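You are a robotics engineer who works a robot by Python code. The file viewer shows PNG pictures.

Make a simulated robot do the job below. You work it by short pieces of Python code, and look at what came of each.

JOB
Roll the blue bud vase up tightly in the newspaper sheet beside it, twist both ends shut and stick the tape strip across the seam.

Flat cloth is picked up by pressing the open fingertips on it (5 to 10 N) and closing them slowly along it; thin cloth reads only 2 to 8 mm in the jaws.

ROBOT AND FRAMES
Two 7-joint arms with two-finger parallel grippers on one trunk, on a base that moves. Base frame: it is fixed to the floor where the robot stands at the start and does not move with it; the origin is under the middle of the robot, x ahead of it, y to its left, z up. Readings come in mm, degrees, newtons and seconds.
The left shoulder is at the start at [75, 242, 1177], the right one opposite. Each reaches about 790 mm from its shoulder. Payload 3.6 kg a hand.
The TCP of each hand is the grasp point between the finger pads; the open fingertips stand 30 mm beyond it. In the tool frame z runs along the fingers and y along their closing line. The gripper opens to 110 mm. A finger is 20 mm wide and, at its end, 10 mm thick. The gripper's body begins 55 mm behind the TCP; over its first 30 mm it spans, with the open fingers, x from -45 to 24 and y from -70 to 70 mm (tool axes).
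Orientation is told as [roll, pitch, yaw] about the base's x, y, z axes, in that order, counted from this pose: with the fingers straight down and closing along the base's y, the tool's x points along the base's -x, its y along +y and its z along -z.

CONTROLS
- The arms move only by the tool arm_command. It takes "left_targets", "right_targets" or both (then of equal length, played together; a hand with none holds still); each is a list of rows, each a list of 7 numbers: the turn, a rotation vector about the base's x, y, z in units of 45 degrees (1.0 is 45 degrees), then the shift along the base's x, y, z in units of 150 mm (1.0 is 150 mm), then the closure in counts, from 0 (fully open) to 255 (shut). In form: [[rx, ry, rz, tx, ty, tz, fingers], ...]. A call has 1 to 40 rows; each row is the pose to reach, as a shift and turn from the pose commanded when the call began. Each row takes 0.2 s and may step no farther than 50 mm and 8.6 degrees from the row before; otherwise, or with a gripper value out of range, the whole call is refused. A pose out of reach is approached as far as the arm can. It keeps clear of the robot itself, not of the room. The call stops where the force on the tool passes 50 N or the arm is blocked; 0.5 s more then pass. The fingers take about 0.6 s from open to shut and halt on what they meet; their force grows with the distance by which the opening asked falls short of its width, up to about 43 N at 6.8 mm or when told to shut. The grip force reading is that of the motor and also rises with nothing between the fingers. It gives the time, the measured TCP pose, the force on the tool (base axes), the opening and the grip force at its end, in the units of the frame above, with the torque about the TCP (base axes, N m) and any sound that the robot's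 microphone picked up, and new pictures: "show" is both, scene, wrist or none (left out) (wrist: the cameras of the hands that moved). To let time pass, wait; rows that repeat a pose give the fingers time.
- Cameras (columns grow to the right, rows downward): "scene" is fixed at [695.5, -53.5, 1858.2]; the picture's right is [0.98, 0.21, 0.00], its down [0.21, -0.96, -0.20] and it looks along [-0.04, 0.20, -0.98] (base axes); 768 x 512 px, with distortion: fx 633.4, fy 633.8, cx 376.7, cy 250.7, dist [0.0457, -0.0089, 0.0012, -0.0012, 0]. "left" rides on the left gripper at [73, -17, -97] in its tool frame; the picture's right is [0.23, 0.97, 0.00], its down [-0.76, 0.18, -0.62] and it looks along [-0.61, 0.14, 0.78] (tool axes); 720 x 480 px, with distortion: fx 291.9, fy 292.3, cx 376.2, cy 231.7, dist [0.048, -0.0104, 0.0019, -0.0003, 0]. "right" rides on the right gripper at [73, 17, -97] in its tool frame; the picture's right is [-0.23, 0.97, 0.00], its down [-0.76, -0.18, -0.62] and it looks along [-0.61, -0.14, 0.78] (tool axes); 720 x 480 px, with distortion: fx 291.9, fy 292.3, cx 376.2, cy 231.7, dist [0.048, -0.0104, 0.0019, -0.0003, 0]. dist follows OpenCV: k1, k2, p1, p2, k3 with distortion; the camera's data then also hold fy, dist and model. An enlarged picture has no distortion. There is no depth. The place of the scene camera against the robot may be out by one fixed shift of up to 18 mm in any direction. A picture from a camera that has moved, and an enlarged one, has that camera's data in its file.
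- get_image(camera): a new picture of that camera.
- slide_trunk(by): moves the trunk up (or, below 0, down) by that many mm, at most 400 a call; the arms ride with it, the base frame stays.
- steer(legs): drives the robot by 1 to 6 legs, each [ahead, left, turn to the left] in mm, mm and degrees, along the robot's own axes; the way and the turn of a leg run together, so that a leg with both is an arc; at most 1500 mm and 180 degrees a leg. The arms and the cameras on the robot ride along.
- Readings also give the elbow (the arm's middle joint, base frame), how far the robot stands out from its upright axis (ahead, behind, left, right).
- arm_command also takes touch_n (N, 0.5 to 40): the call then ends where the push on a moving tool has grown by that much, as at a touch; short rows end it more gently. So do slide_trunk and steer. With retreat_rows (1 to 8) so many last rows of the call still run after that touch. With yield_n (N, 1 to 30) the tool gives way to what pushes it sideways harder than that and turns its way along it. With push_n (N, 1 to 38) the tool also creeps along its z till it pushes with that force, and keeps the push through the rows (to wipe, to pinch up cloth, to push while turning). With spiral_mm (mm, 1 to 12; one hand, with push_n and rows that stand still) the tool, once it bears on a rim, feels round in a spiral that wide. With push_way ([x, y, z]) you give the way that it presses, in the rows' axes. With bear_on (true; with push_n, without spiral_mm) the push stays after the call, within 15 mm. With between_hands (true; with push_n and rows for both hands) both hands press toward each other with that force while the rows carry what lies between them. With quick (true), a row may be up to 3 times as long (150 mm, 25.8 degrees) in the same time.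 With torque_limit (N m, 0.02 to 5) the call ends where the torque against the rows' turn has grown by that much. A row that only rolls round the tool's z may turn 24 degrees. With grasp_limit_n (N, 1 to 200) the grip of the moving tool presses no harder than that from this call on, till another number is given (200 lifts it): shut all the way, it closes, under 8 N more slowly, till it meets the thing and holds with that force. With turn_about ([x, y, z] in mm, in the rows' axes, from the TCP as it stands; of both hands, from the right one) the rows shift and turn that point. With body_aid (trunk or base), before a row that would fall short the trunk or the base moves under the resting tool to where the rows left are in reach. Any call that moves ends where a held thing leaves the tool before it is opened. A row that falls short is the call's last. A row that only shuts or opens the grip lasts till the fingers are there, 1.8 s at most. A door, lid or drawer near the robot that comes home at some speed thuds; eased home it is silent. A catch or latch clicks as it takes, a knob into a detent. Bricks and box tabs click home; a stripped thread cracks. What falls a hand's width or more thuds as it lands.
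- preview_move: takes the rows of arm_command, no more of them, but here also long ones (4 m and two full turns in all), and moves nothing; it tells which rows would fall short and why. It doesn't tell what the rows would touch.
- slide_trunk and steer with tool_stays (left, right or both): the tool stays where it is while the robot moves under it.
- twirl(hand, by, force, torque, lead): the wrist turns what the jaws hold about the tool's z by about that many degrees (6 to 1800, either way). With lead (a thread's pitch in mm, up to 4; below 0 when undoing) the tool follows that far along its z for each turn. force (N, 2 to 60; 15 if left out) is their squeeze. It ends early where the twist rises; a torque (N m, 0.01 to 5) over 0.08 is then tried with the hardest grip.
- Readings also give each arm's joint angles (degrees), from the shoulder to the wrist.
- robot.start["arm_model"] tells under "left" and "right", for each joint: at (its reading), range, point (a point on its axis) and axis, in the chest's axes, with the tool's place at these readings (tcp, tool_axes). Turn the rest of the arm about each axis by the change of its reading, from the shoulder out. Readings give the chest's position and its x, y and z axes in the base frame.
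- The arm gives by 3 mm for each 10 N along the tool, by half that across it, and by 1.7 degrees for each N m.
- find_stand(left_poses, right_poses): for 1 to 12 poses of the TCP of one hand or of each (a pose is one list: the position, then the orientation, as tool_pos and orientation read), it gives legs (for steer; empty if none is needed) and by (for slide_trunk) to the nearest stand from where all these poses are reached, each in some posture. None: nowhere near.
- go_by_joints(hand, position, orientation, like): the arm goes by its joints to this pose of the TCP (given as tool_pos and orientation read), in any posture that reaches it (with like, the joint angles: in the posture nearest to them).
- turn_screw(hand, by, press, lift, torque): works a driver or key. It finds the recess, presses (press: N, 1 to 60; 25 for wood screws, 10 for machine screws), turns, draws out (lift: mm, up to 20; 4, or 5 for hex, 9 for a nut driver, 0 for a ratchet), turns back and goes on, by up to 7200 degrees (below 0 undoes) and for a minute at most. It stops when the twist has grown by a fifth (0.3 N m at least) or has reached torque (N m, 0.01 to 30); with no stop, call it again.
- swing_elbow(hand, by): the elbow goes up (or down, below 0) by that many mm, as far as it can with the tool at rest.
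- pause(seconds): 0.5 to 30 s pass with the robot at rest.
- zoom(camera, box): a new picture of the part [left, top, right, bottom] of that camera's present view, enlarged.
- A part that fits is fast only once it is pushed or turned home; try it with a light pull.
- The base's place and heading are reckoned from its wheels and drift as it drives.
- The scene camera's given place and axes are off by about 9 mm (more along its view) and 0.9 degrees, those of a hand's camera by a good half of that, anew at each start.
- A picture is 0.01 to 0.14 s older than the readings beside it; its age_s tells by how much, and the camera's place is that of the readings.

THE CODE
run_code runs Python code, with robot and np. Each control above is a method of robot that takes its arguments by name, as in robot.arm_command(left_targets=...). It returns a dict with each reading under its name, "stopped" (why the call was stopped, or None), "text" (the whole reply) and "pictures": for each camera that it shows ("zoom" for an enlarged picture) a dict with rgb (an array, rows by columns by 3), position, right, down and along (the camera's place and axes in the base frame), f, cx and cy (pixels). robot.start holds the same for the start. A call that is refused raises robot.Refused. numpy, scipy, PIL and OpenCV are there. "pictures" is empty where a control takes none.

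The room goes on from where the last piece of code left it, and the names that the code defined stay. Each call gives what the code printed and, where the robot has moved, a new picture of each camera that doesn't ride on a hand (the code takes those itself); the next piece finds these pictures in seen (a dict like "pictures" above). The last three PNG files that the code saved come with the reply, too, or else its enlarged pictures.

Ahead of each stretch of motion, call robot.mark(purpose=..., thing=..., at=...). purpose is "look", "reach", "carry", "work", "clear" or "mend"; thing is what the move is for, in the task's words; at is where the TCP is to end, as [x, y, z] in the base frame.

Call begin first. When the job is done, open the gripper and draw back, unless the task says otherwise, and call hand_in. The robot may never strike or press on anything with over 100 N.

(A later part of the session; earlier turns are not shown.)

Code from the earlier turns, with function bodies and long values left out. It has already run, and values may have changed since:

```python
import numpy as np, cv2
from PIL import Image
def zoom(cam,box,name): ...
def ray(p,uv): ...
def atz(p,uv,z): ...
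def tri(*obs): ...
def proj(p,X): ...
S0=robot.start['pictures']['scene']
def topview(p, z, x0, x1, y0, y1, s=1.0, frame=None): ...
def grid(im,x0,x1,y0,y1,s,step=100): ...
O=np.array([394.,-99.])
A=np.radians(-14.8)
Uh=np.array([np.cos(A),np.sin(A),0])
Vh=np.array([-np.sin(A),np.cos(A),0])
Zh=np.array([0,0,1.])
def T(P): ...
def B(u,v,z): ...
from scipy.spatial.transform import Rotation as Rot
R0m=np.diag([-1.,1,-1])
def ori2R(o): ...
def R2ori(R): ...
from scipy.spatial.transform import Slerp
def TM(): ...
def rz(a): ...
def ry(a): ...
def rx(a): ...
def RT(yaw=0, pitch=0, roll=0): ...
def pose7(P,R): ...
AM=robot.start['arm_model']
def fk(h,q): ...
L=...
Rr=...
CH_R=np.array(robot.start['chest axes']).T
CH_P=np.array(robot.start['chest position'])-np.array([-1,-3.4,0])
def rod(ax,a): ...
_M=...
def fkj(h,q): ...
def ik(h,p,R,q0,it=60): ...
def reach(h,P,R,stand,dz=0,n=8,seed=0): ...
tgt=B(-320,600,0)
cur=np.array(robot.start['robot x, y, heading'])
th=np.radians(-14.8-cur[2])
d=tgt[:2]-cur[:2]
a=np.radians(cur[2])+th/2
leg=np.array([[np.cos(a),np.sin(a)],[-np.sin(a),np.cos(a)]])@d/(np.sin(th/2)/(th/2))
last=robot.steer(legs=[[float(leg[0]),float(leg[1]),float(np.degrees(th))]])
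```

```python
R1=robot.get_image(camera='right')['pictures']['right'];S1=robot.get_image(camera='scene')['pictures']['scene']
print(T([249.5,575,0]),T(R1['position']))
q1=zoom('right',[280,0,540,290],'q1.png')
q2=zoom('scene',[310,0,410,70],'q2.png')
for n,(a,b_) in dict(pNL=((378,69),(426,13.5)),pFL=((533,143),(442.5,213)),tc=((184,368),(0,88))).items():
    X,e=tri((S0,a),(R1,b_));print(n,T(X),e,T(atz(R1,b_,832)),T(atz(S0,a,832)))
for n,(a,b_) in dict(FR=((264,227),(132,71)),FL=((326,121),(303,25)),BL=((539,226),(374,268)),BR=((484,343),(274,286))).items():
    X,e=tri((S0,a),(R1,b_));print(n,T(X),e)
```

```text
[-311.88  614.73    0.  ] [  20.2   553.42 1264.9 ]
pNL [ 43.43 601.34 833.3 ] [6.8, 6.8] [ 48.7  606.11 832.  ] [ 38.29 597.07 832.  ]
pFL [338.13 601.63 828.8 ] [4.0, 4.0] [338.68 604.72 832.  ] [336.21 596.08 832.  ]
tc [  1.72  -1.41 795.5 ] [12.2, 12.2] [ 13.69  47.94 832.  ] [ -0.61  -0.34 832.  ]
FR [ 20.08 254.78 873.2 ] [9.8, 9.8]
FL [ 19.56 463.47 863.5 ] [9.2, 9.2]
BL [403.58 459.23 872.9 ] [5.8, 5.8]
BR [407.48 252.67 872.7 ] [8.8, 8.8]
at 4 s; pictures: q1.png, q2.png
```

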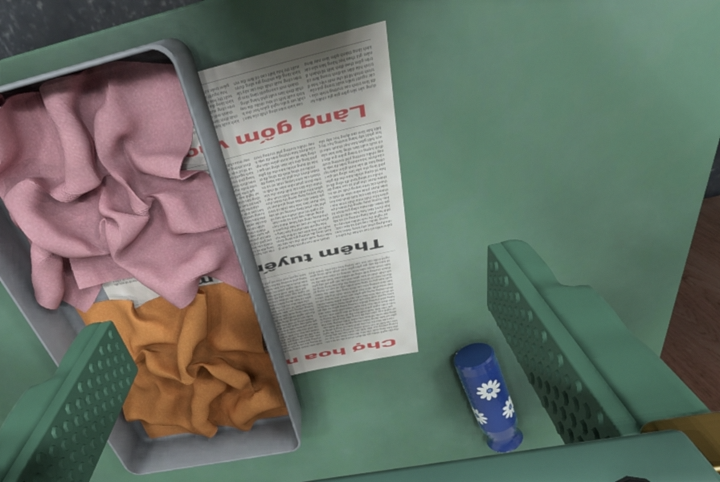

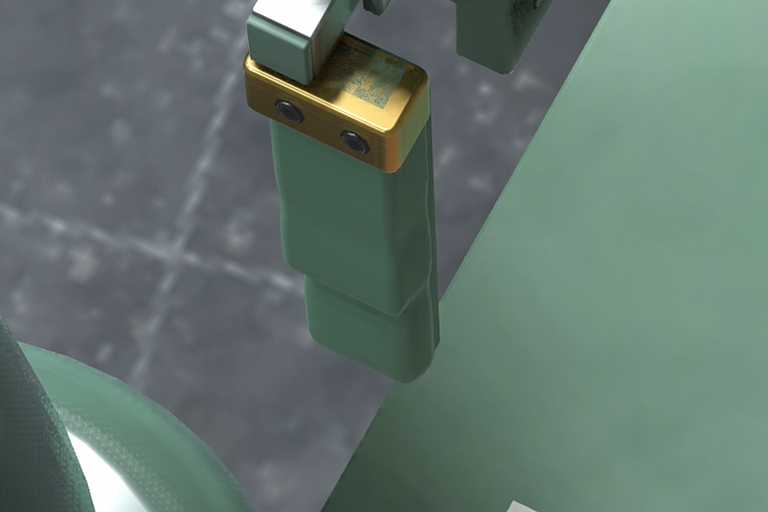

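```python
from scipy.interpolate import PchipInterpolator, CubicSpline
from scipy.spatial.transform import RotationSpline
ZT=831.
ST={};CMD={};GR={'left':110.,'right':110.}
def meas(r,h): return T(r[h+'_tool_pos']),TM().T@ori2R(r[h+'_orientation'])
def upd(r):
    global last
    last=r
    for h in ('left','right'):
        if h+'_tool_pos' in r: ST[h]=meas(r,h)
def sync(*hs):
    for h in hs: CMD[h]=(ST[h][0].copy(),ST[h][1].copy())
upd(last);sync('left','right')
def cnt(g): return float(np.clip(255*(1-g/110.),0,255))
def torows(h,seq):
    P0,Rr=CMD[h];out=[]
    for P,R,g in seq:
        rv=TM()@Rot.from_matrix(R@Rr.T).as_rotvec(degrees=True)/45
        out.append([float(x) for x in rv]+[float(x) for x in TM()@(np.array(P,float)-P0)/150]+[cnt(g)])
    return out
def path(h,wps,n=None,vmax=38,wmax=7.2,ease=True,start=None):
    # smooth path through waypoints (P,R,gap); None keeps the former value
    P,R=CMD[h] if start is None else start[:2];g=GR[h] if start is None else start[2]
    Ps=[np.array(P,float)];Rs=[R];gs=[g]
    for w in wps:
        w=list(w)+[None]*(3-len(w))
        Ps.append(Ps[-1] if w[0] is None else np.array(w[0],float));Rs.append(Rs[-1] if w[1] is None else w[1]);gs.append(gs[-1] if w[2] is None else w[2])
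    s=[0]
    for i in range(1,len(Ps)):
        s.append(s[-1]+max(np.linalg.norm(Ps[i]-Ps[i-1])/vmax,np.degrees(Rot.from_matrix(Rs[i]@Rs[i-1].T).magnitude())/wmax,abs(gs[i]-gs[i-1])/35,0.3))
    s=np.array(s);fp=PchipInterpolator(s,np.array(Ps));fr=Slerp(s,Rot.from_matrix(Rs));fg=PchipInterpolator(s,gs)
    N=n or max(1,int(np.ceil(s[-1]*(1.15 if ease else 1))))
    while True:
        t=np.arange(1,N+1)/N
        if ease: t=0.65*t+0.35*(0.5-0.5*np.cos(np.pi*t))
        t=np.clip(t*s[-1],0,s[-1])
        seq=[(fp(x),fr(x).as_matrix(),float(fg(x))) for x in t]
        if okseq([(Ps[0],Rs[0],0)]+seq) or n: return seq
        N+=1
def okseq(q):
    return all(np.linalg.norm(b[0]-a[0])<48 and np.degrees(Rot.from_matrix(b[1]@a[1].T).magnitude())<8.3 for a,b in zip(q[:-1],q[1:]))
def att(R):
    return 'z'+str(np.round(R[:,2],2))+' y'+str(np.round(R[:,1],2))
def rep(r,hs=('left','right')):
    print('t',r.get('t'),'stopped:',r['stopped'])
    for h in hs:
        if h+'_tool_pos' not in r: continue
        P,R=meas(r,h)
        print(h,P.round(1),att(R),'F',(TM().T@np.array(r[h+'_wrist_force'])).round(1),'M',(TM().T@np.array(r[h+'_torque'])).round(2),'gap',r[h+'_finger_gap'],'gf',r[h+'_finger_force'],'q',np.round(r[h+'_joint angles']).astype(int).tolist())
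    known=('t:','left_','right_','trunk','robot x','stands','chest')
    for l in r['text'].split('\n'):
        if not l.startswith(known): print('  >',l)
def go(left=None,right=None,preview=False,quiet=False,**kw):
    seqs={h:list(s) for h,s in (('left',left),('right',right)) if s}
    N=max(len(s) for s in seqs.values())
    for s in seqs.values(): s+=[s[-1]]*(N-len(s))
    args={h+'_targets':torows(h,s) for h,s in seqs.items()}
    if preview:
        r=robot.preview_move(**args);print('preview:',r['text']);return r
    r=robot.arm_command(**args,**kw);upd(r)
    for h,s in seqs.items():
        if r['stopped'] or kw.get('push_n') or kw.get('yield_n') or np.linalg.norm(ST[h][0]-s[-1][0])>12: sync(h)
        else: CMD[h]=(np.array(s[-1][0],float),s[-1][1])
        GR[h]=s[-1][2]
    if not quiet: rep(r,tuple(seqs))
    return r
def mark(p,thing,P): robot.mark(purpose=p,thing=thing,at=[float(x) for x in B(*P).round()])
def shot(cam,name=None):
    p=robot.get_image(camera=cam)['pictures'][cam]
    if name: Image.fromarray(p['rgb']).save(name)
    return p
print(ST['left'][0],ST['right'][0])
sq=path('left',[((170,680,990),RT(-65)),((190,565,880),RT(-90))])
print(len(sq));go(left=sq,preview=True)
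```

```text
[ 108.1  961.  1179.8] [  91.47  538.12 1167.8 ]
16
preview: every row is in reach
at 4 s; pictures: scene
```

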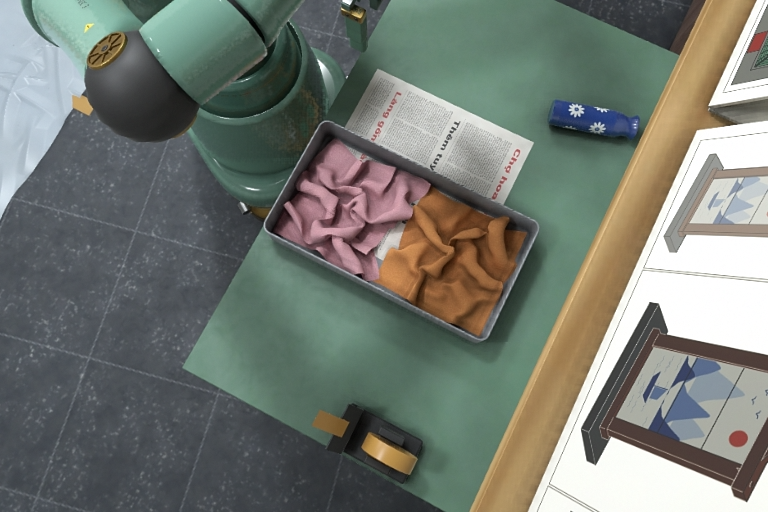

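```python
st=(-312,615,0.7)
for yaw in (90,-90):
  for h,P,R,n in [('right',(-10,630,835),RT(yaw,55),'edge'),('right',(100,630,870),RT(yaw,40),'R+40'),('right',(120,630,870),RT(yaw,0),'R0'),('right',(150,630,870),RT(yaw,-40),'R-40'),('right',(150,600,870),RT(yaw,-40,25),'R-40 r25'),('right',(235,45,945),RT(yaw,50),'tape')]:
    o=reach(h,P,R,st,n=14);print(yaw,n,[x[:2] for x in o if x[1][5]>0][:1],[x[:2] for x in o if x[1][5]<0][:1])
```

```text
90 edge [(3, [88, -20, -138, 120, 157, 144, -169])] [(24, [22, 11, -87, 120, 5, -130, 32])]
90 R+40 [(8, [118, -15, -138, 117, -152, 78, -142])] [(27, [85, 8, -110, 117, 70, -117, 66])]
90 R0 [(24, [89, 11, -100, 95, -130, 95, 148])] [(35, [85, 12, -95, 95, 107, -101, 27])]
90 R-40 [(16, [87, -7, -107, 38, -100, 124, 91])] [(14, [78, -7, -80, 38, 150, -140, 12])]
90 R-40 r25 [(39, [83, 16, -96, 63, -82, 97, 109])] [(27, [60, 9, -51, 63, 137, -133, 15])]
90 tape [(57, [74, 87, -84, 87, -99, 25, 86])] [(57, [80, 87, -90, 87, 94, -24, -81])]
-90 edge [(24, [6, 8, -74, 120, 92, 110, -62])] [(23, [28, 11, -92, 121, 13, -137, -139])]
-90 R+40 [(22, [22, -1, -55, 117, 113, 126, -86])] [(27, [91, 5, -116, 117, 71, -111, -111])]
-90 R0 [(32, [97, 9, -109, 95, -118, 84, -26])] [(22, [74, 11, -82, 95, 105, -116, -150])]
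-90 R-40 [(16, [87, -7, -107, 38, -100, 124, -89])] [(13, [73, -8, -67, 38, 145, -151, -159])]
-90 R-40 r25 [(39, [81, 16, -94, 63, -85, 99, -71])] [(12, [57, 6, -44, 63, 135, -140, -160])]
-90 tape [(57, [79, 87, -89, 87, -99, 24, -94])] [(57, [76, 87, -85, 87, 94, -25, 99])]
at 4 s; pictures: none, as the robot has not moved
```

```python
sl=path('left',[((170,690,1000),RT(-62)),((190,565,876),RT(-90))],n=17)
sr=path('right',[((80,400,1010),RT(0))],n=9)
print(okseq(sl),okseq(sr))
mark('reach','newspaper sheet',(190,565,862))
go(sl,sr)
r=go(path('left',[((190,565,850),)],n=6,ease=False),touch_n=3)
q1=zoom('scene',[330,0,570,220],'q1.png');R2=shot('right','right.png')
```

```text
True True
t 8.1 stopped: None
left [188.4 565.7 877.1] z[-0.  0. -1.] y[ 1.  0. -0.] F [-0.9 -0.2  0.5] M [-0.   -0.03  0.01] gap 109.9 gf 0.0 q [80, -2, -83, 68, 104, -109, 13]
right [  79.3  399.7 1009.8] z[-0.  0. -1.] y[-0.01  1.    0.  ] F [-0.1 -1.1  0.4] M [-0.   -0.02  0.  ] gap 110.2 gf 0.0 q [120, 54, -110, 128, -111, 96, -138]
  > left joints allow a turn about the tool's z of: [180.0, -190.0]
  > right joints allow a turn about the tool's z of: [340.0, -30.0]
t 9.8 stopped: None
left [188.6 563.8 851.7] z[-0.  0. -1.] y[ 1.  0. -0.] F [ 0.5 -0.6 -0.5] M [-0.01 -0.   -0.02] gap 109.9 gf 0.0 q [77, -3, -83, 65, 101, -106, 10]
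  > left joints allow a turn about the tool's z of: [180.0, -190.0]
at 10 s; pictures: scene, q1.png, right.png
```

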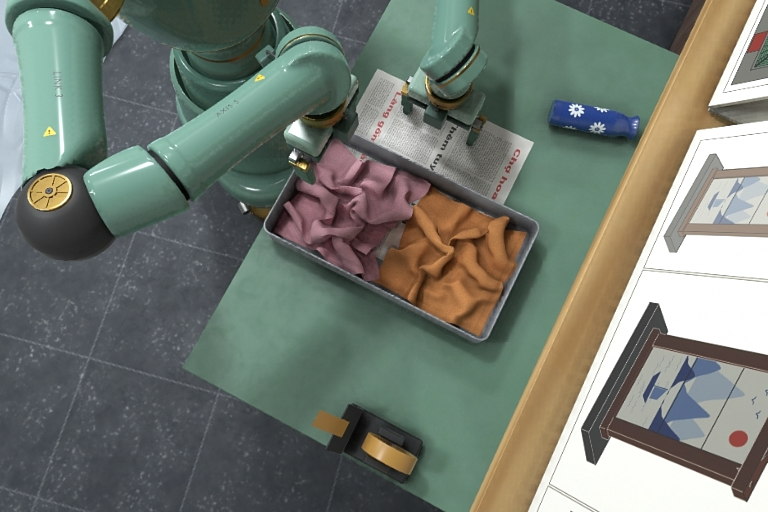

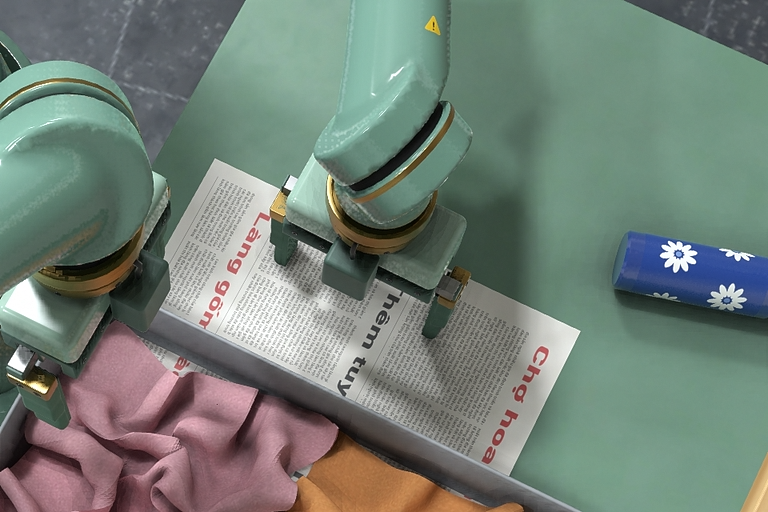

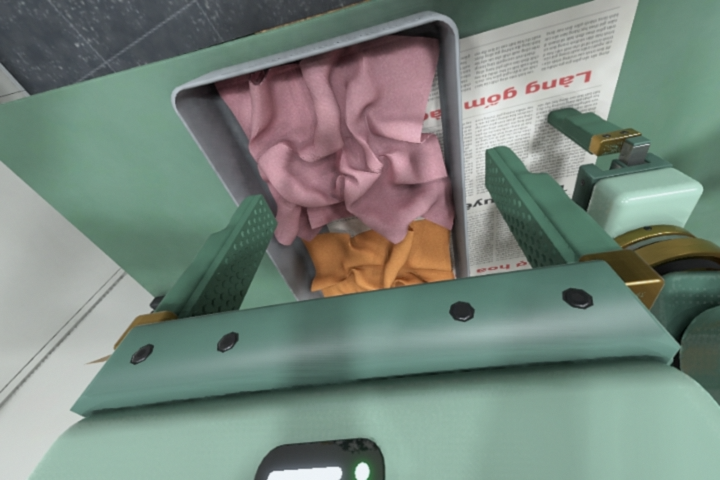

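```python
X,e=tri((R1,(426,13.5)),(R2,(637,-2)));print(T(X),e)
r=go(path('left',[((190,565,822),)],n=10,ease=False),touch_n=3)
q1=zoom('scene',[380,60,520,180],'q1.png')
```

```text
[ 53.4  607.08 818.1 ] [3.8, 3.8]
t 10.8 stopped: stopped in row 3 (left hand): the force on the tool changed by as much as was asked; the commanded pose now lies on the row's line, as far along as the tool got
left [189.1 563.8 851.3] z[-0.  0. -1.] y[ 1.  0. -0.] F [-0.3  0.3  1.2] M [ 0.02 -0.01 -0.02] gap 109.9 gf 0.1 q [77, -3, -83, 65, 100, -106, 10]
  > left joints allow a turn about the tool's z of: [180.0, -190.0]
  > stopped in row 3 (left hand): the force on the tool changed by as much as was asked; the commanded pose now lies on the row's line, as far along as the tool got
at 11 s; pictures: scene, q1.png
```

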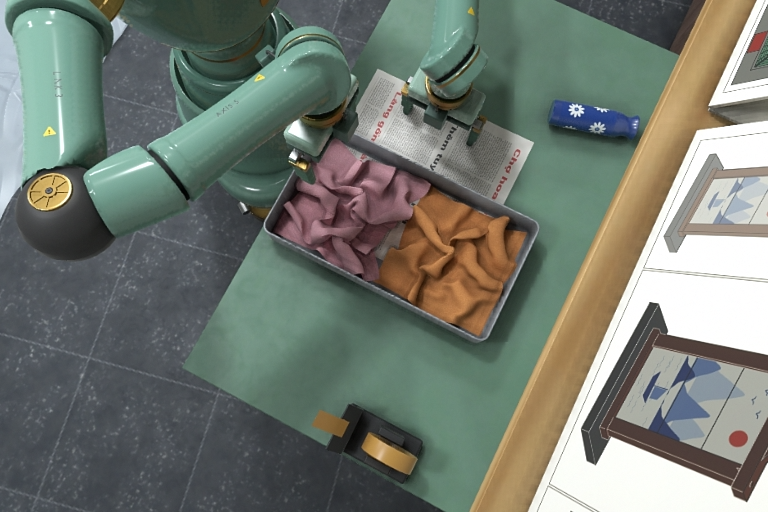

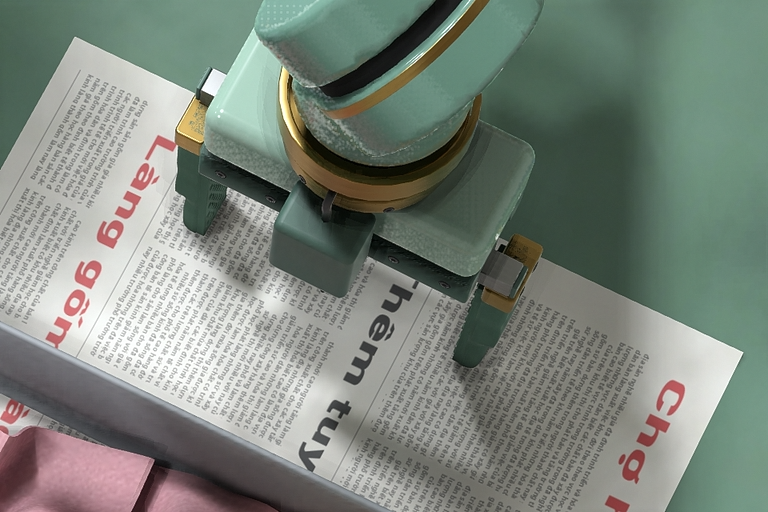

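```python
ZT=820.
print(T(atz(q1,(464,363),821.3)),T(atz(q1,(193,233),821.3)),'expected',(189.1+60,553.8),(189.1-60,553.8))
mark('work','newspaper sheet',(189,585,851))
P=CMD['left'][0]
sq=[(P,RT(-90),110)]*2+path('left',[(P+[0,20,0],RT(-90))],n=4)
r=go(sq,push_n=4)
q1=zoom('scene',[250,30,570,350],'q1.png');R3=shot('right','right.png')
```

```text
[239.74 546.87 821.3 ] [117.3 547.  821.3] expected (249.1, 553.8) (129.1, 553.8)
t 12.4 stopped: None
left [188.7 583.2 851.6] z[-0. -0. -1.] y[ 1.  0. -0.] F [ 0.4 -2.4  3.5] M [-0.03 -0.01  0.03] gap 109.9 gf 0.1 q [77, 1, -83, 69, 101, -106, 10]
  > left joints allow a turn about the tool's z of: [180.0, -190.0]
at 12 s; pictures: scene, q1.png, right.png
```

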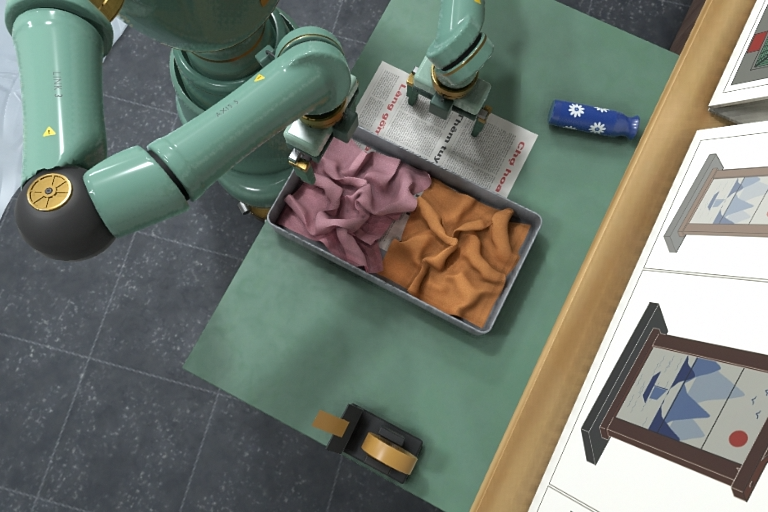

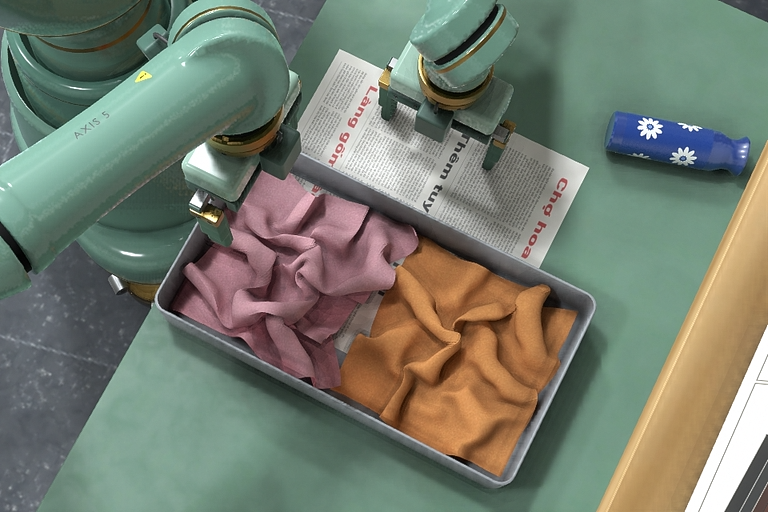

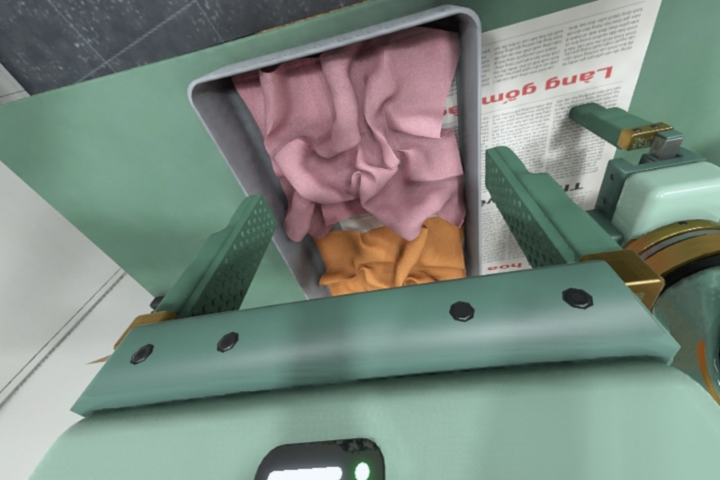

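```python
SOFF=9.6*Uh+11*Vh-10*Zh
def fix(p):
    p=dict(p);p['position']=np.array(p['position'])+SOFF;return p
def szoom(box,name): return fix(zoom('scene',box,name))
def tp(p,uv,z): return T(atz(p,uv,z)).round(1)
def tv(p,z,u0,u1,v0,v1,s,name=None,step=50):
    im=topview(p,z,u0,u1,v0,v1,s,frame=(O,A))
    g=grid(im,u0,u1,v0,v1,s,step);im=cv2.addWeighted(im,0.55,g,0.45,0)
    if name: Image.fromarray(im).save(name)
    return im
q1=szoom([255,100,555,345],'q1.png')
tv(q1,860,0,440,230,640,2.0,'tv.png')
tv(R3,860,0,440,230,640,2.0,'tv2.png');
```

```text
at 12 s; pictures: q1.png, tv.png, tv2.png
```

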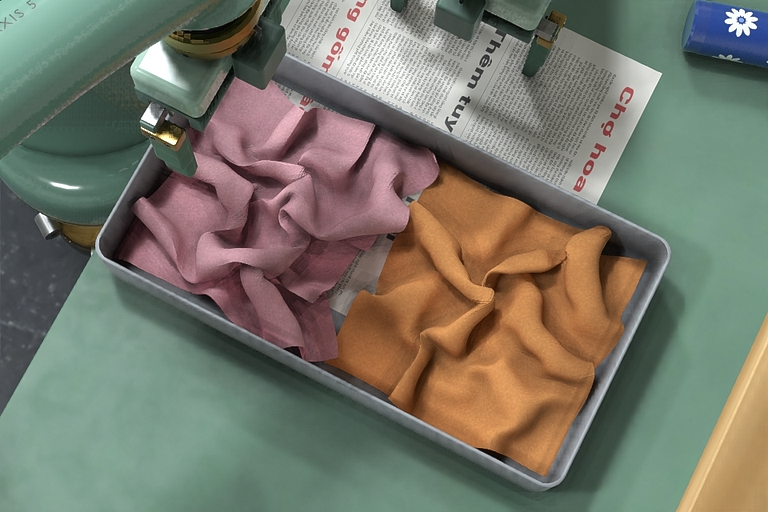

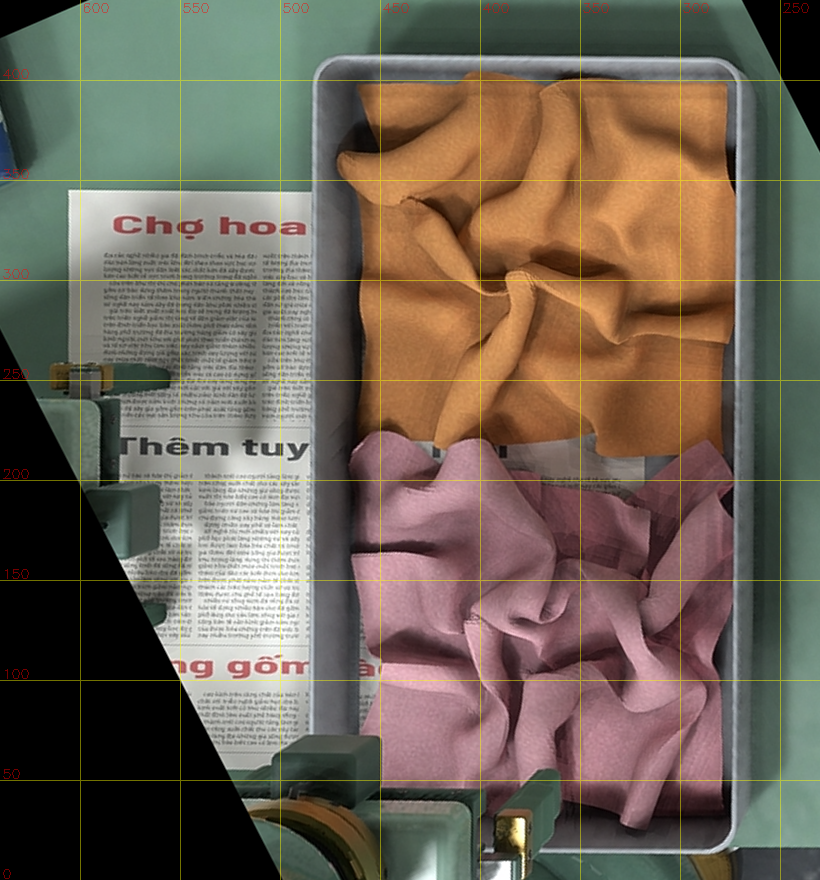

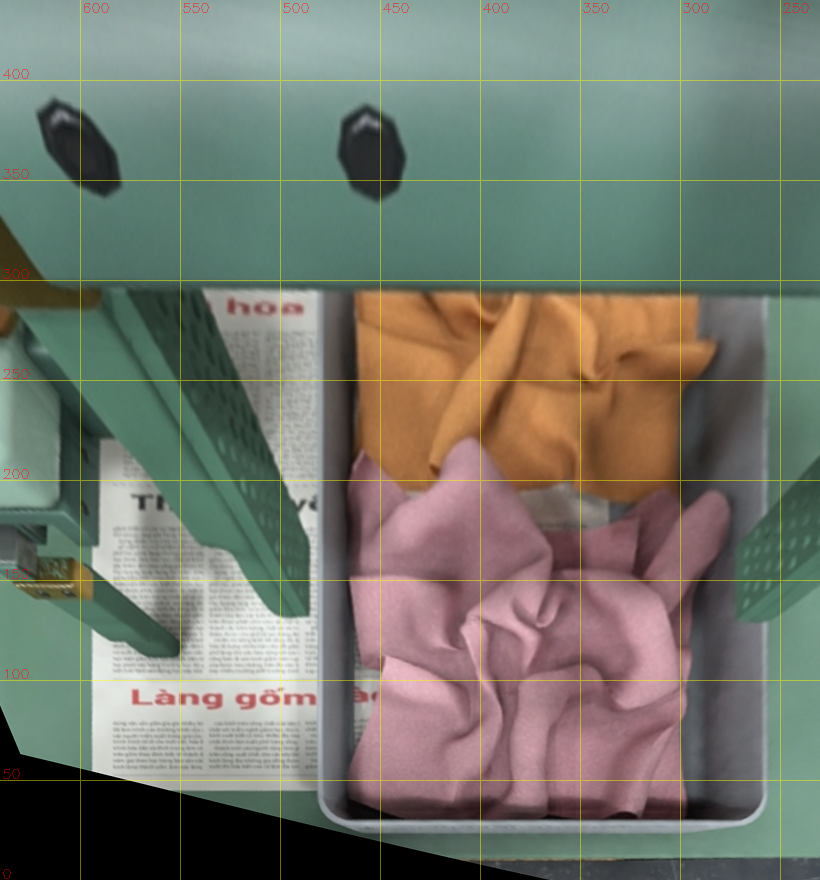

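```python
mark('reach','tray that stands on the newspaper sheet',(218,266,883))
sr=path('right',[((200,280,950),RT(0),44),((218,266,905),RT(0),36)])
go(right=sr)
go(right=path('right',[((218,266,883),)],n=3),touch_n=4)
R4=shot('right','right.png');q1=szoom([300,200,480,340],'q1.png')
```

```text
t 14.3 stopped: None
right [215.9 263.8 903.2] z[-0.    0.01 -1.  ] y[-0.01  1.    0.01] F [ 0.  -0.8 -0.5] M [ 0.03 -0.03  0.  ] gap 36.1 gf 0.1 q [106, 54, -116, 88, -108, 83, -171]
  > right joints allow a turn about the tool's z of: [360.0, 0.0]
t 15.5 stopped: None
right [217.4 263.7 883.9] z[-0.    0.01 -1.  ] y[-0.01  1.    0.01] F [0.7 0.3 0.1] M [-0.01  0.01 -0.01] gap 36.1 gf 0.1 q [103, 53, -116, 86, -108, 80, -170]
  > right joints allow a turn about the tool's z of: [350.0, 0.0]
at 15 s; pictures: scene, right.png, q1.png
```

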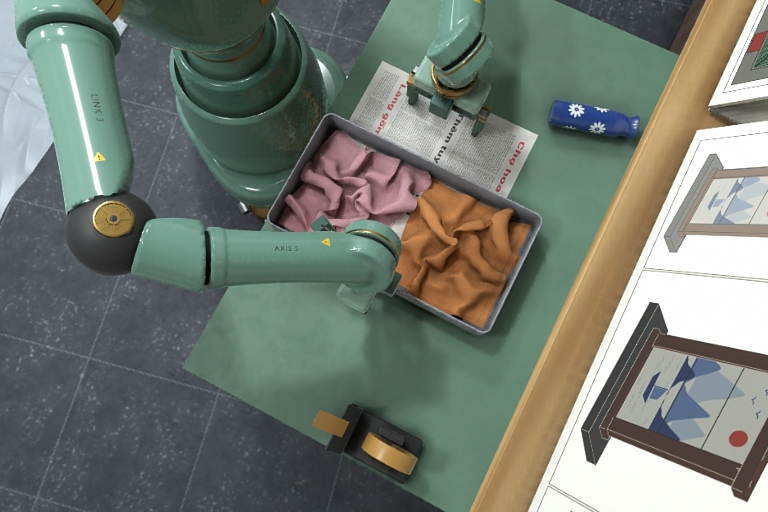

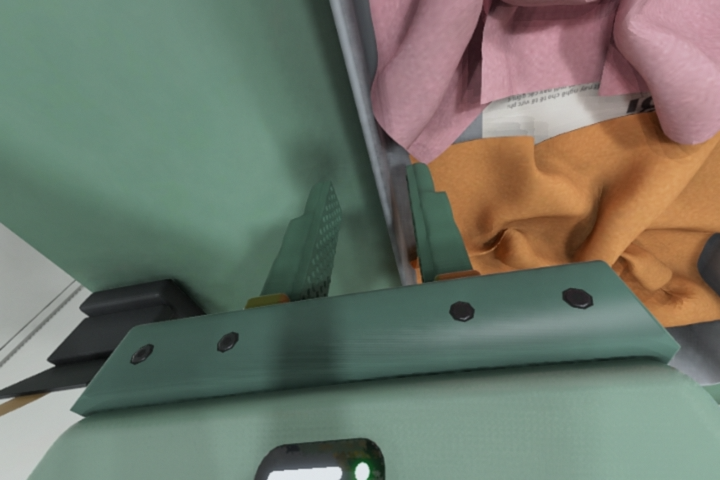

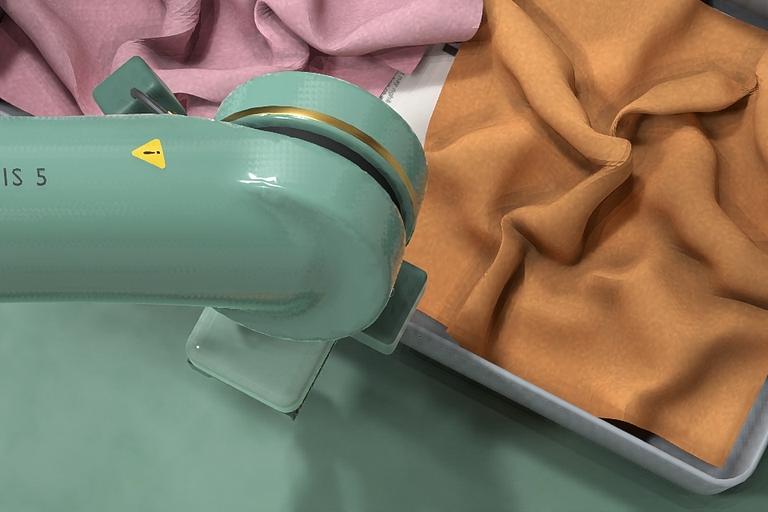

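```python
mark('work','tray that stands on the newspaper sheet',(218,266,883))
P,R=CMD['right']
go(right=[(P,R,0)],grasp_limit_n=20)
mark('work','newspaper sheet',(189,625,851))
P=CMD['left'][0]
sq=[(P,RT(-90),110)]*4+path('left',[(P+[0,40,0],RT(-90))],n=7)
r=go(sq,push_n=8);rep(r,('right',))
q1=szoom([310,20,580,250],'q1.png');R5=shot('right','right.png')
```

```text
t 17.8 stopped: None
right [216.7 265.7 884.3] z[ 0.  0. -1.] y[-0.01  1.    0.  ] F [-0.1  1.3  1. ] M [ 0.   -0.01 -0.01] gap 2.6 gf 22.0 q [103, 53, -116, 87, -109, 80, -170]
  > right joints allow a turn about the tool's z of: [350.0, 0.0]
t 20.4 stopped: None
left [190.2 621.3 851.7] z[ 0.   -0.01 -1.  ] y[1. 0. 0.] F [-0.3 -4.2  9.2] M [-0.22  0.04  0.02] gap 109.9 gf 0.1 q [76, 8, -83, 76, 101, -107, 10]
  > left joints allow a turn about the tool's z of: [180.0, -190.0]
t 20.4 stopped: None
right [216.8 265.8 884.3] z[ 0.  0. -1.] y[-0.01  1.    0.  ] F [0.  2.2 0.8] M [-0.05 -0.03  0.  ] gap 2.6 gf 21.9 q [103, 53, -116, 87, -109, 80, -170]
  > left joints allow a turn about the tool's z of: [180.0, -190.0]
at 20 s; pictures: scene, q1.png, right.png
```

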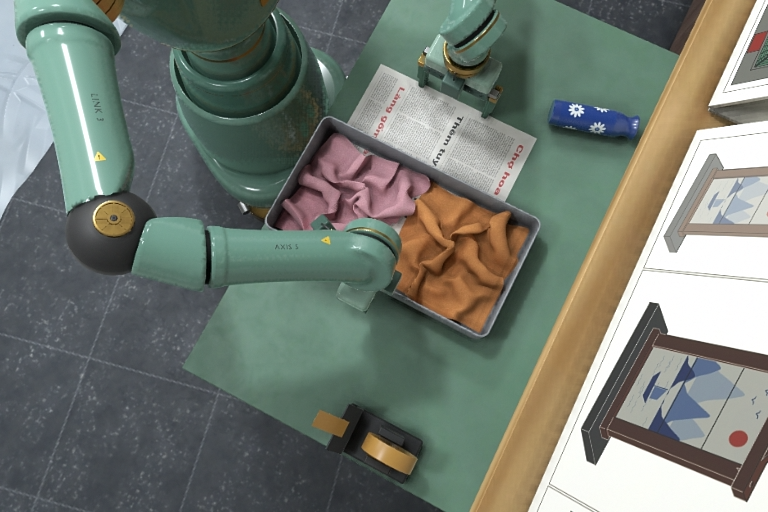

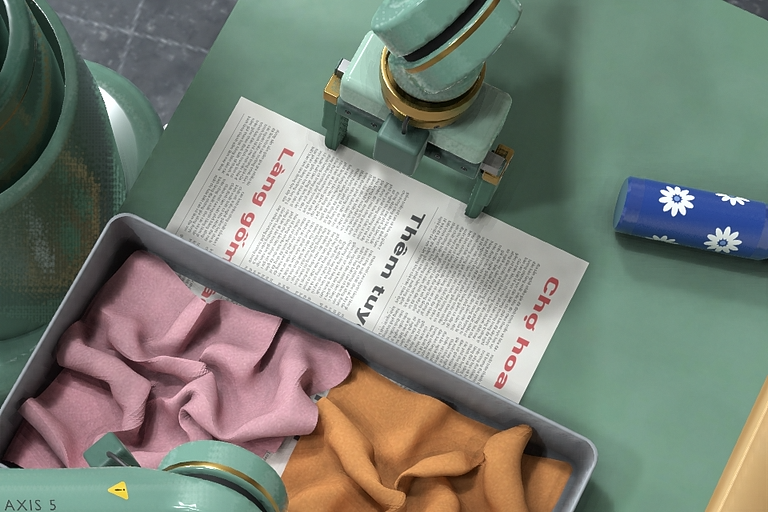

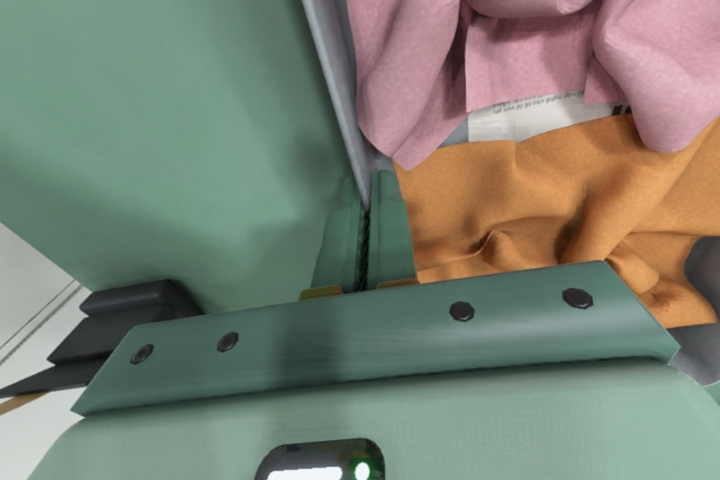

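```python
def about(P,R,C,Q): 
    C=np.array(C,float);return C+Q@(np.array(P)-C),Q@R
mark('mend','tray that stands on the newspaper sheet',(218,261,884))
P,R=CMD['right'];TRAYP=(P.copy(),R.copy())
sr=[(P,R,0)]+[(*about(P+[0,0,1.5*k/6],R,(218,272,820),rx(5.5*k/6)),0) for k in range(1,7)]
sl=path('left',[((190,612,866),RT(-90)),((190,572,864),RT(-90))],n=7)
r=go(sl,sr,grasp_limit_n=200)
q1=szoom([310,20,580,250],'q1.png');R6=shot('right','right.png');L6=shot('left','left.png')
```

```text
t 22.8 stopped: None
left [187.6 575.8 858.9] z[ 0.    0.01 -1.  ] y[ 1. -0.  0.] F [ 1.2 -0.1 -0.9] M [-0.03  0.03  0.  ] gap 109.9 gf 0.0 q [77, 0, -83, 68, 101, -107, 11]
right [216.8 257.9 884.7] z[ 0.01  0.07 -1.  ] y[0.   1.   0.07] F [0.4 0.8 0.1] M [-0.34 -0.01 -0.01] gap 2.5 gf 43.1 q [113, 50, -134, 85, -90, 67, -172]
  > left joints allow a turn about the tool's z of: [180.0, -190.0]
  > right joints allow a turn about the tool's z of: [340.0, 0.0]
at 23 s; pictures: scene, q1.png, right.png, left.png
```

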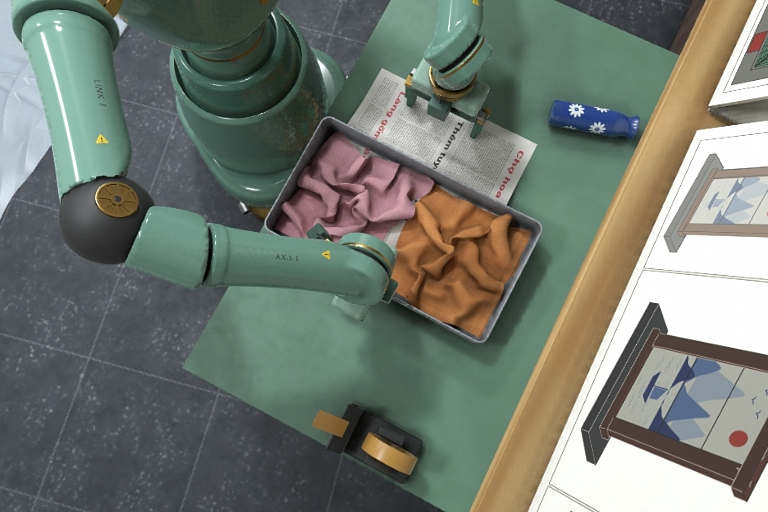

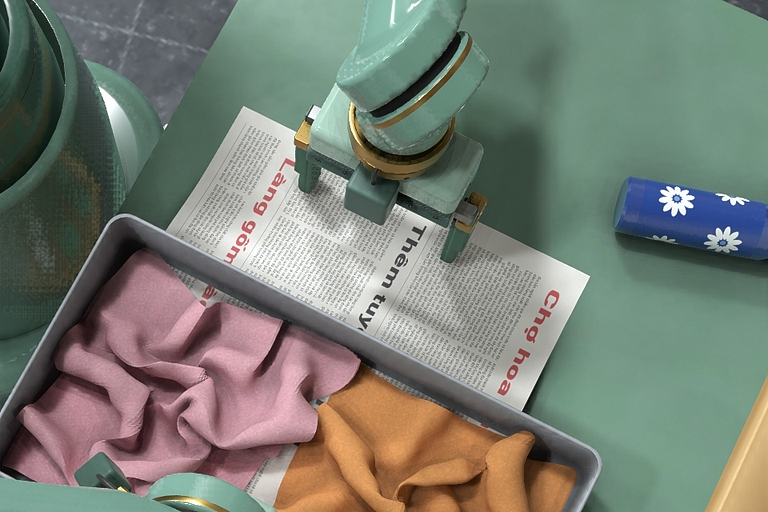

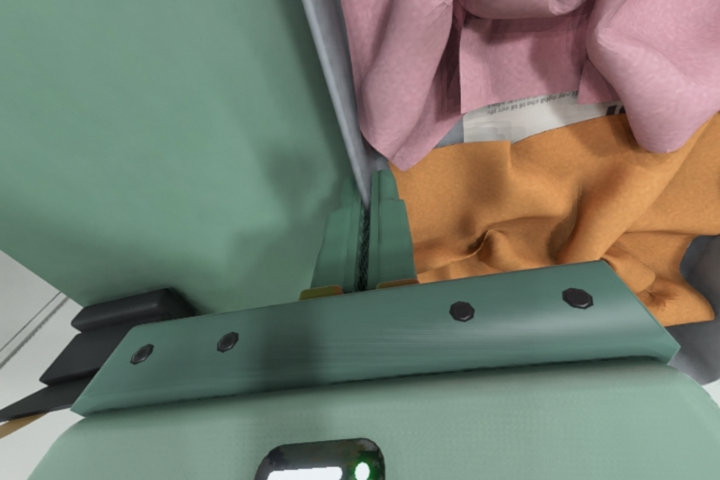

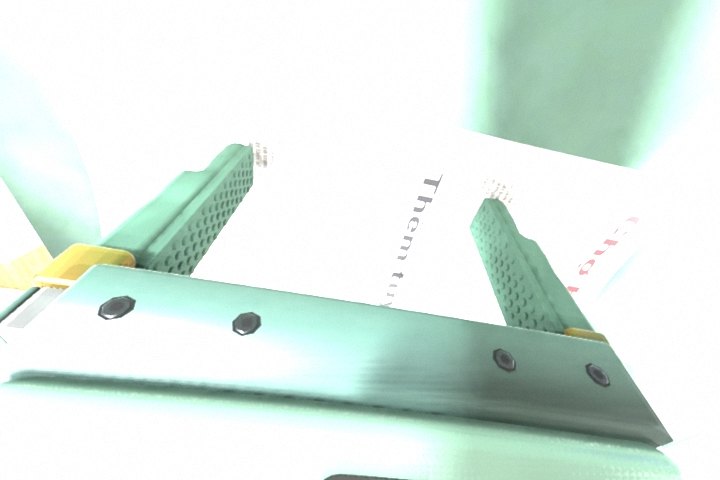

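```python
q1=szoom([455,130,565,250],'q1.png');q2=szoom([310,60,420,170],'q2.png');q3=zoom('right',[440,60,720,340],'q3.png')
```

```text
at 23 s; pictures: q1.png, q2.png, q3.png
```

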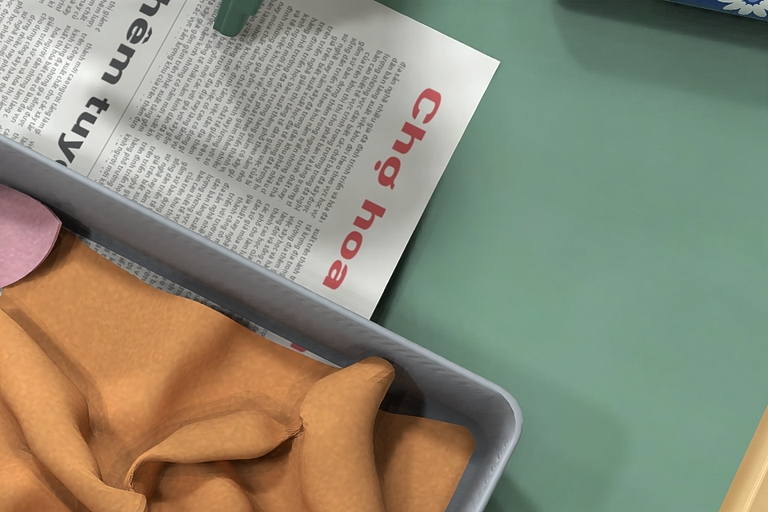

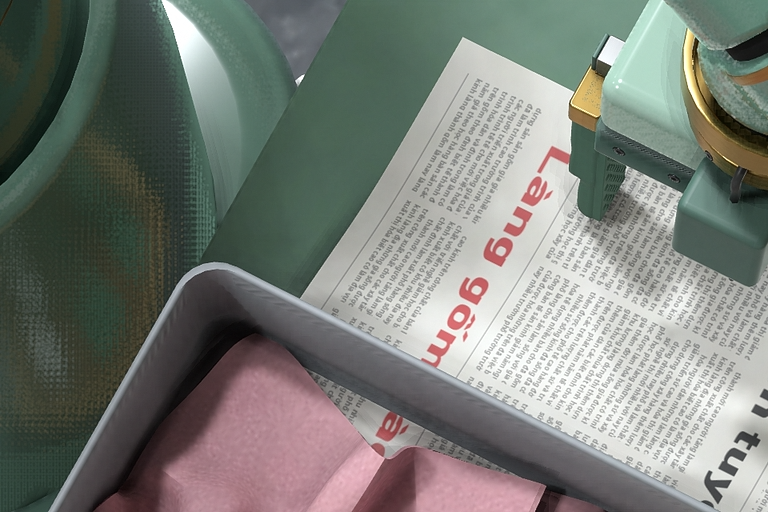

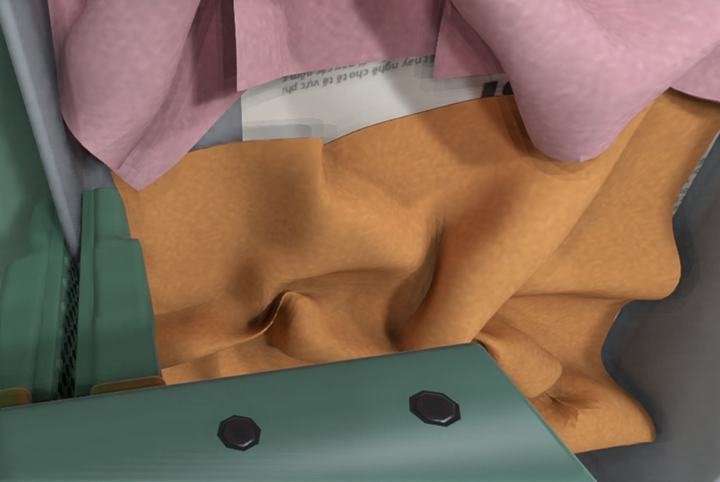

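```python
mark('mend','newspaper sheet',(189,590,851))
go(path('left',[((189,563,855),RT(-90)),((189,562,849),RT(-90))],n=4),touch_n=3)
P=CMD['left'][0]
sq=[(P,RT(-90),110)]*4+path('left',[(P+[0,26,0],RT(-90))],n=7)
r=go(sq,push_n=20);rep(r,('right',))
q1=szoom([310,20,580,250],'q1.png');R7=shot('right','right.png')
```

```text
t 24.1 stopped: stopped in row 4 (left hand): the force on the tool changed by as much as was asked; the commanded pose now lies on the row's line, as far along as the tool got
left [188.3 566.8 852.2] z[ 0.    0.01 -1.  ] y[ 1. -0.  0.] F [ 0.1 -0.5  0. ] M [0.   0.   0.02] gap 109.9 gf 0.0 q [76, -2, -83, 65, 100, -106, 10]
  > left joints allow a turn about the tool's z of: [180.0, -190.0]
  > stopped in row 4 (left hand): the force on the tool changed by as much as was asked; the commanded pose now lies on the row's line, as far along as the tool got
t 26.9 stopped: None
left [186.9 586.9 851.1] z[-0.   -0.01 -1.  ] y[ 1. -0.  0.] F [-0.7 -9.5 20.5] M [-0.14  0.12  0.03] gap 109.9 gf 0.1 q [76, 2, -83, 70, 100, -106, 9]
  > left joints allow a turn about the tool's z of: [180.0, -190.0]
t 26.9 stopped: None
right [216.8 260.4 885.1] z[ 0.01  0.06 -1.  ] y[0.   1.   0.06] F [-1.   7.1 -1. ] M [-0.24 -0.   -0.01] gap 2.5 gf 43.2 q [113, 49, -134, 85, -90, 67, -171]
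  > left joints allow a turn about the tool's z of: [180.0, -190.0]
at 27 s; pictures: scene, q1.png, right.png
```

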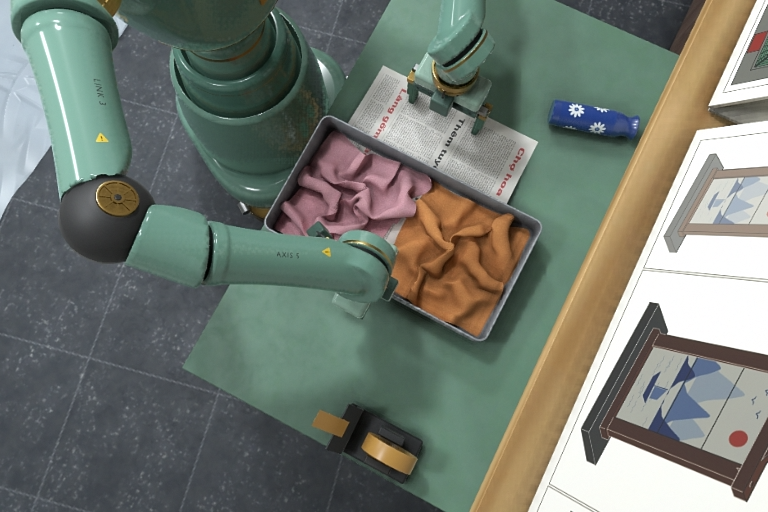

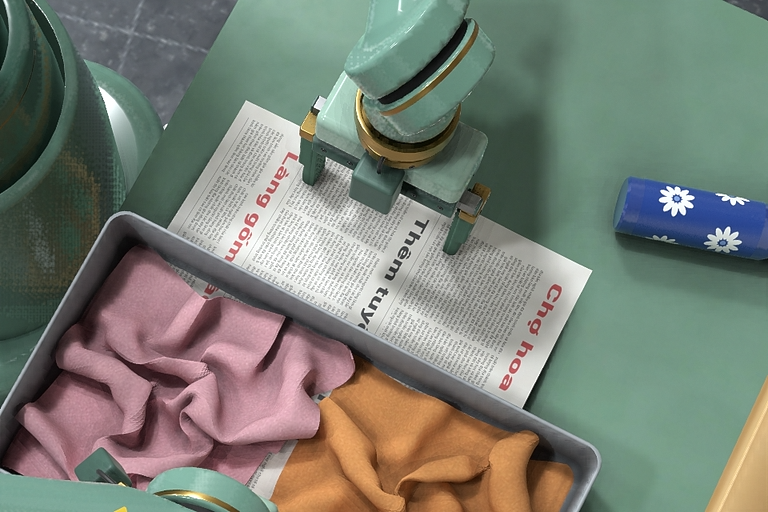

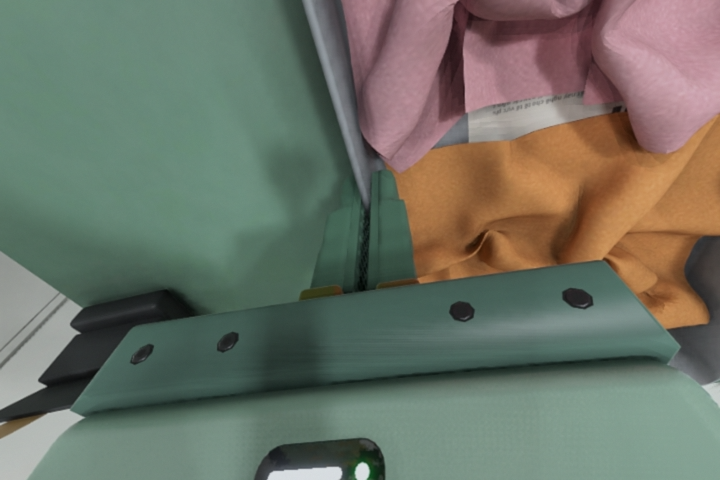

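```python
def tcp(F,R,d=30): return np.array(F,float)-d*R[:,2]
for yaw in (0,-20,-35):
  for pit in (50,60):
    R=rz(yaw)@RT(-90,pit)
    sl=path('left',[((170,590,900),RT(-90,10),80),(tcp((20,520,880),R),R,34),(tcp((30,510,845),R),R,30),(tcp((70,505,844),R),R,30)])
    print(yaw,pit,len(sl));go(left=sl,preview=True)
P,R=TRAYP
sr=[(*about(P+[0,0,2],R,(218,272,820),rx(a)),0) for a in (6,7,8,9,10)]
go(right=sr,preview=True)
print(CMD['right'][0],att(CMD['right'][1]))
```

```text
0 50 11
preview: left hand would fall short: row 7, 8, 9, 10 (row 7: the arm would meet the robot's body; short by 34.0 mm and 7.0 degrees; another posture of the arm reaches the last pose; with body_aid the robot looks for a place from which the rows are in reach)
0 60 12
preview: left hand would fall short: row 7, 8, 9, 10, 11, 12 (row 7: the arm would meet the robot's body; short by 27.0 mm and 6.0 degrees; the last pose is in reach with the trunk moved by 50.0 mm; with body_aid the robot looks for a place from which the rows are in reach)
-20 50 12
preview: left hand would fall short: row 7, 8, 9, 10, 11, 12 (row 7: the arm would meet the robot's body; short by 17.0 mm and 3.0 degrees; the last pose is in reach with the trunk moved by 50.0 mm; with body_aid the robot looks for a place from which the rows are in reach)
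-20 60 13
preview: left hand would fall short: row 7, 8, 9, 10, 11, 12, 13 (row 7: the arm would meet the robot's body; short by 9.0 mm and 2.0 degrees; the last pose is in reach with the trunk moved by 50.0 mm; with body_aid the robot looks for a place from which the rows are in reach)
-35 50 13
preview: left hand would fall short: row 8, 9, 10, 11, 12, 13 (row 8: the arm would meet the robot's body; short by 18.0 mm and 5.0 degrees; another posture of the arm reaches the last pose; with body_aid the robot looks for a place from which the rows are in reach)
-35 60 14
preview: left hand would fall short: row 8, 9, 10, 11, 12, 13, 14 (row 8: the arm would meet the robot's body; short by 13.0 mm and 4.0 degrees; another posture of the arm reaches the last pose; with body_aid the robot looks for a place from which the rows are in reach)
preview: right hand would fall short: row 5 (row 5: joint 7 at its end (1 is at the shoulder); short by 4.0 mm and 3.0 degrees; another posture of the arm reaches the last pose; with body_aid the robot looks for a place from which the rows are in reach)
[218.   259.85 883.63] z[ 0.   0.1 -1. ] y[0.  1.  0.1]
at 27 s; pictures: scene
```

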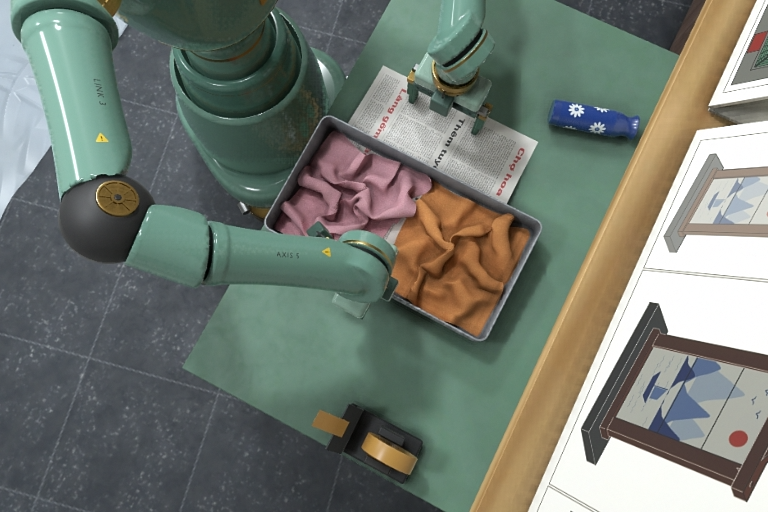

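```python
def traypose(tilt,yaw,dz=2):
    P,R=TRAYP
    P,R=about(P+[0,0,dz],R,(218,272,820),rx(tilt));return about(P,R,(218,266,820),rz(yaw))
for ty in (-12,-18):
  E=about((48,503,846),np.eye(3),(218,266,820),rz(ty))[0];print('edge',E)
  go(right=[(*traypose(5.5+4.5*k/4,ty*k/4),0) for k in range(1,5)],preview=True)
  for yaw in (0,-15):
   for pit in (50,):
    R=rz(ty+yaw)@RT(-90,pit);d=rz(ty+yaw)@[1,0,0]
    sl=path('left',[((170,595,895),RT(-90,10),80),(tcp(E-25*d+[0,0,30],R),R,34),(tcp(E-15*d,R),R,30),(tcp(E+22*d-[0,0,2],R),R,30)])
    print(ty,yaw,pit,len(sl));go(left=sl,preview=True)
```

```text
edge [100.99 533.17 846.  ]
preview: every row is in reach
-12 0 50 11
preview: left hand would fall short: row 8, 9 (row 8: the arm would meet the robot's body; short by 8.0 mm and 4.0 degrees; another posture of the arm reaches the last pose; with body_aid the robot looks for a place from which the rows are in reach)
-12 -15 50 12
preview: every row is in reach
edge [129.56 543.93 846.  ]
preview: every row is in reach
-18 0 50 11
preview: every row is in reach
-18 -15 50 12
preview: every row is in reach
at 27 s; pictures: scene
```

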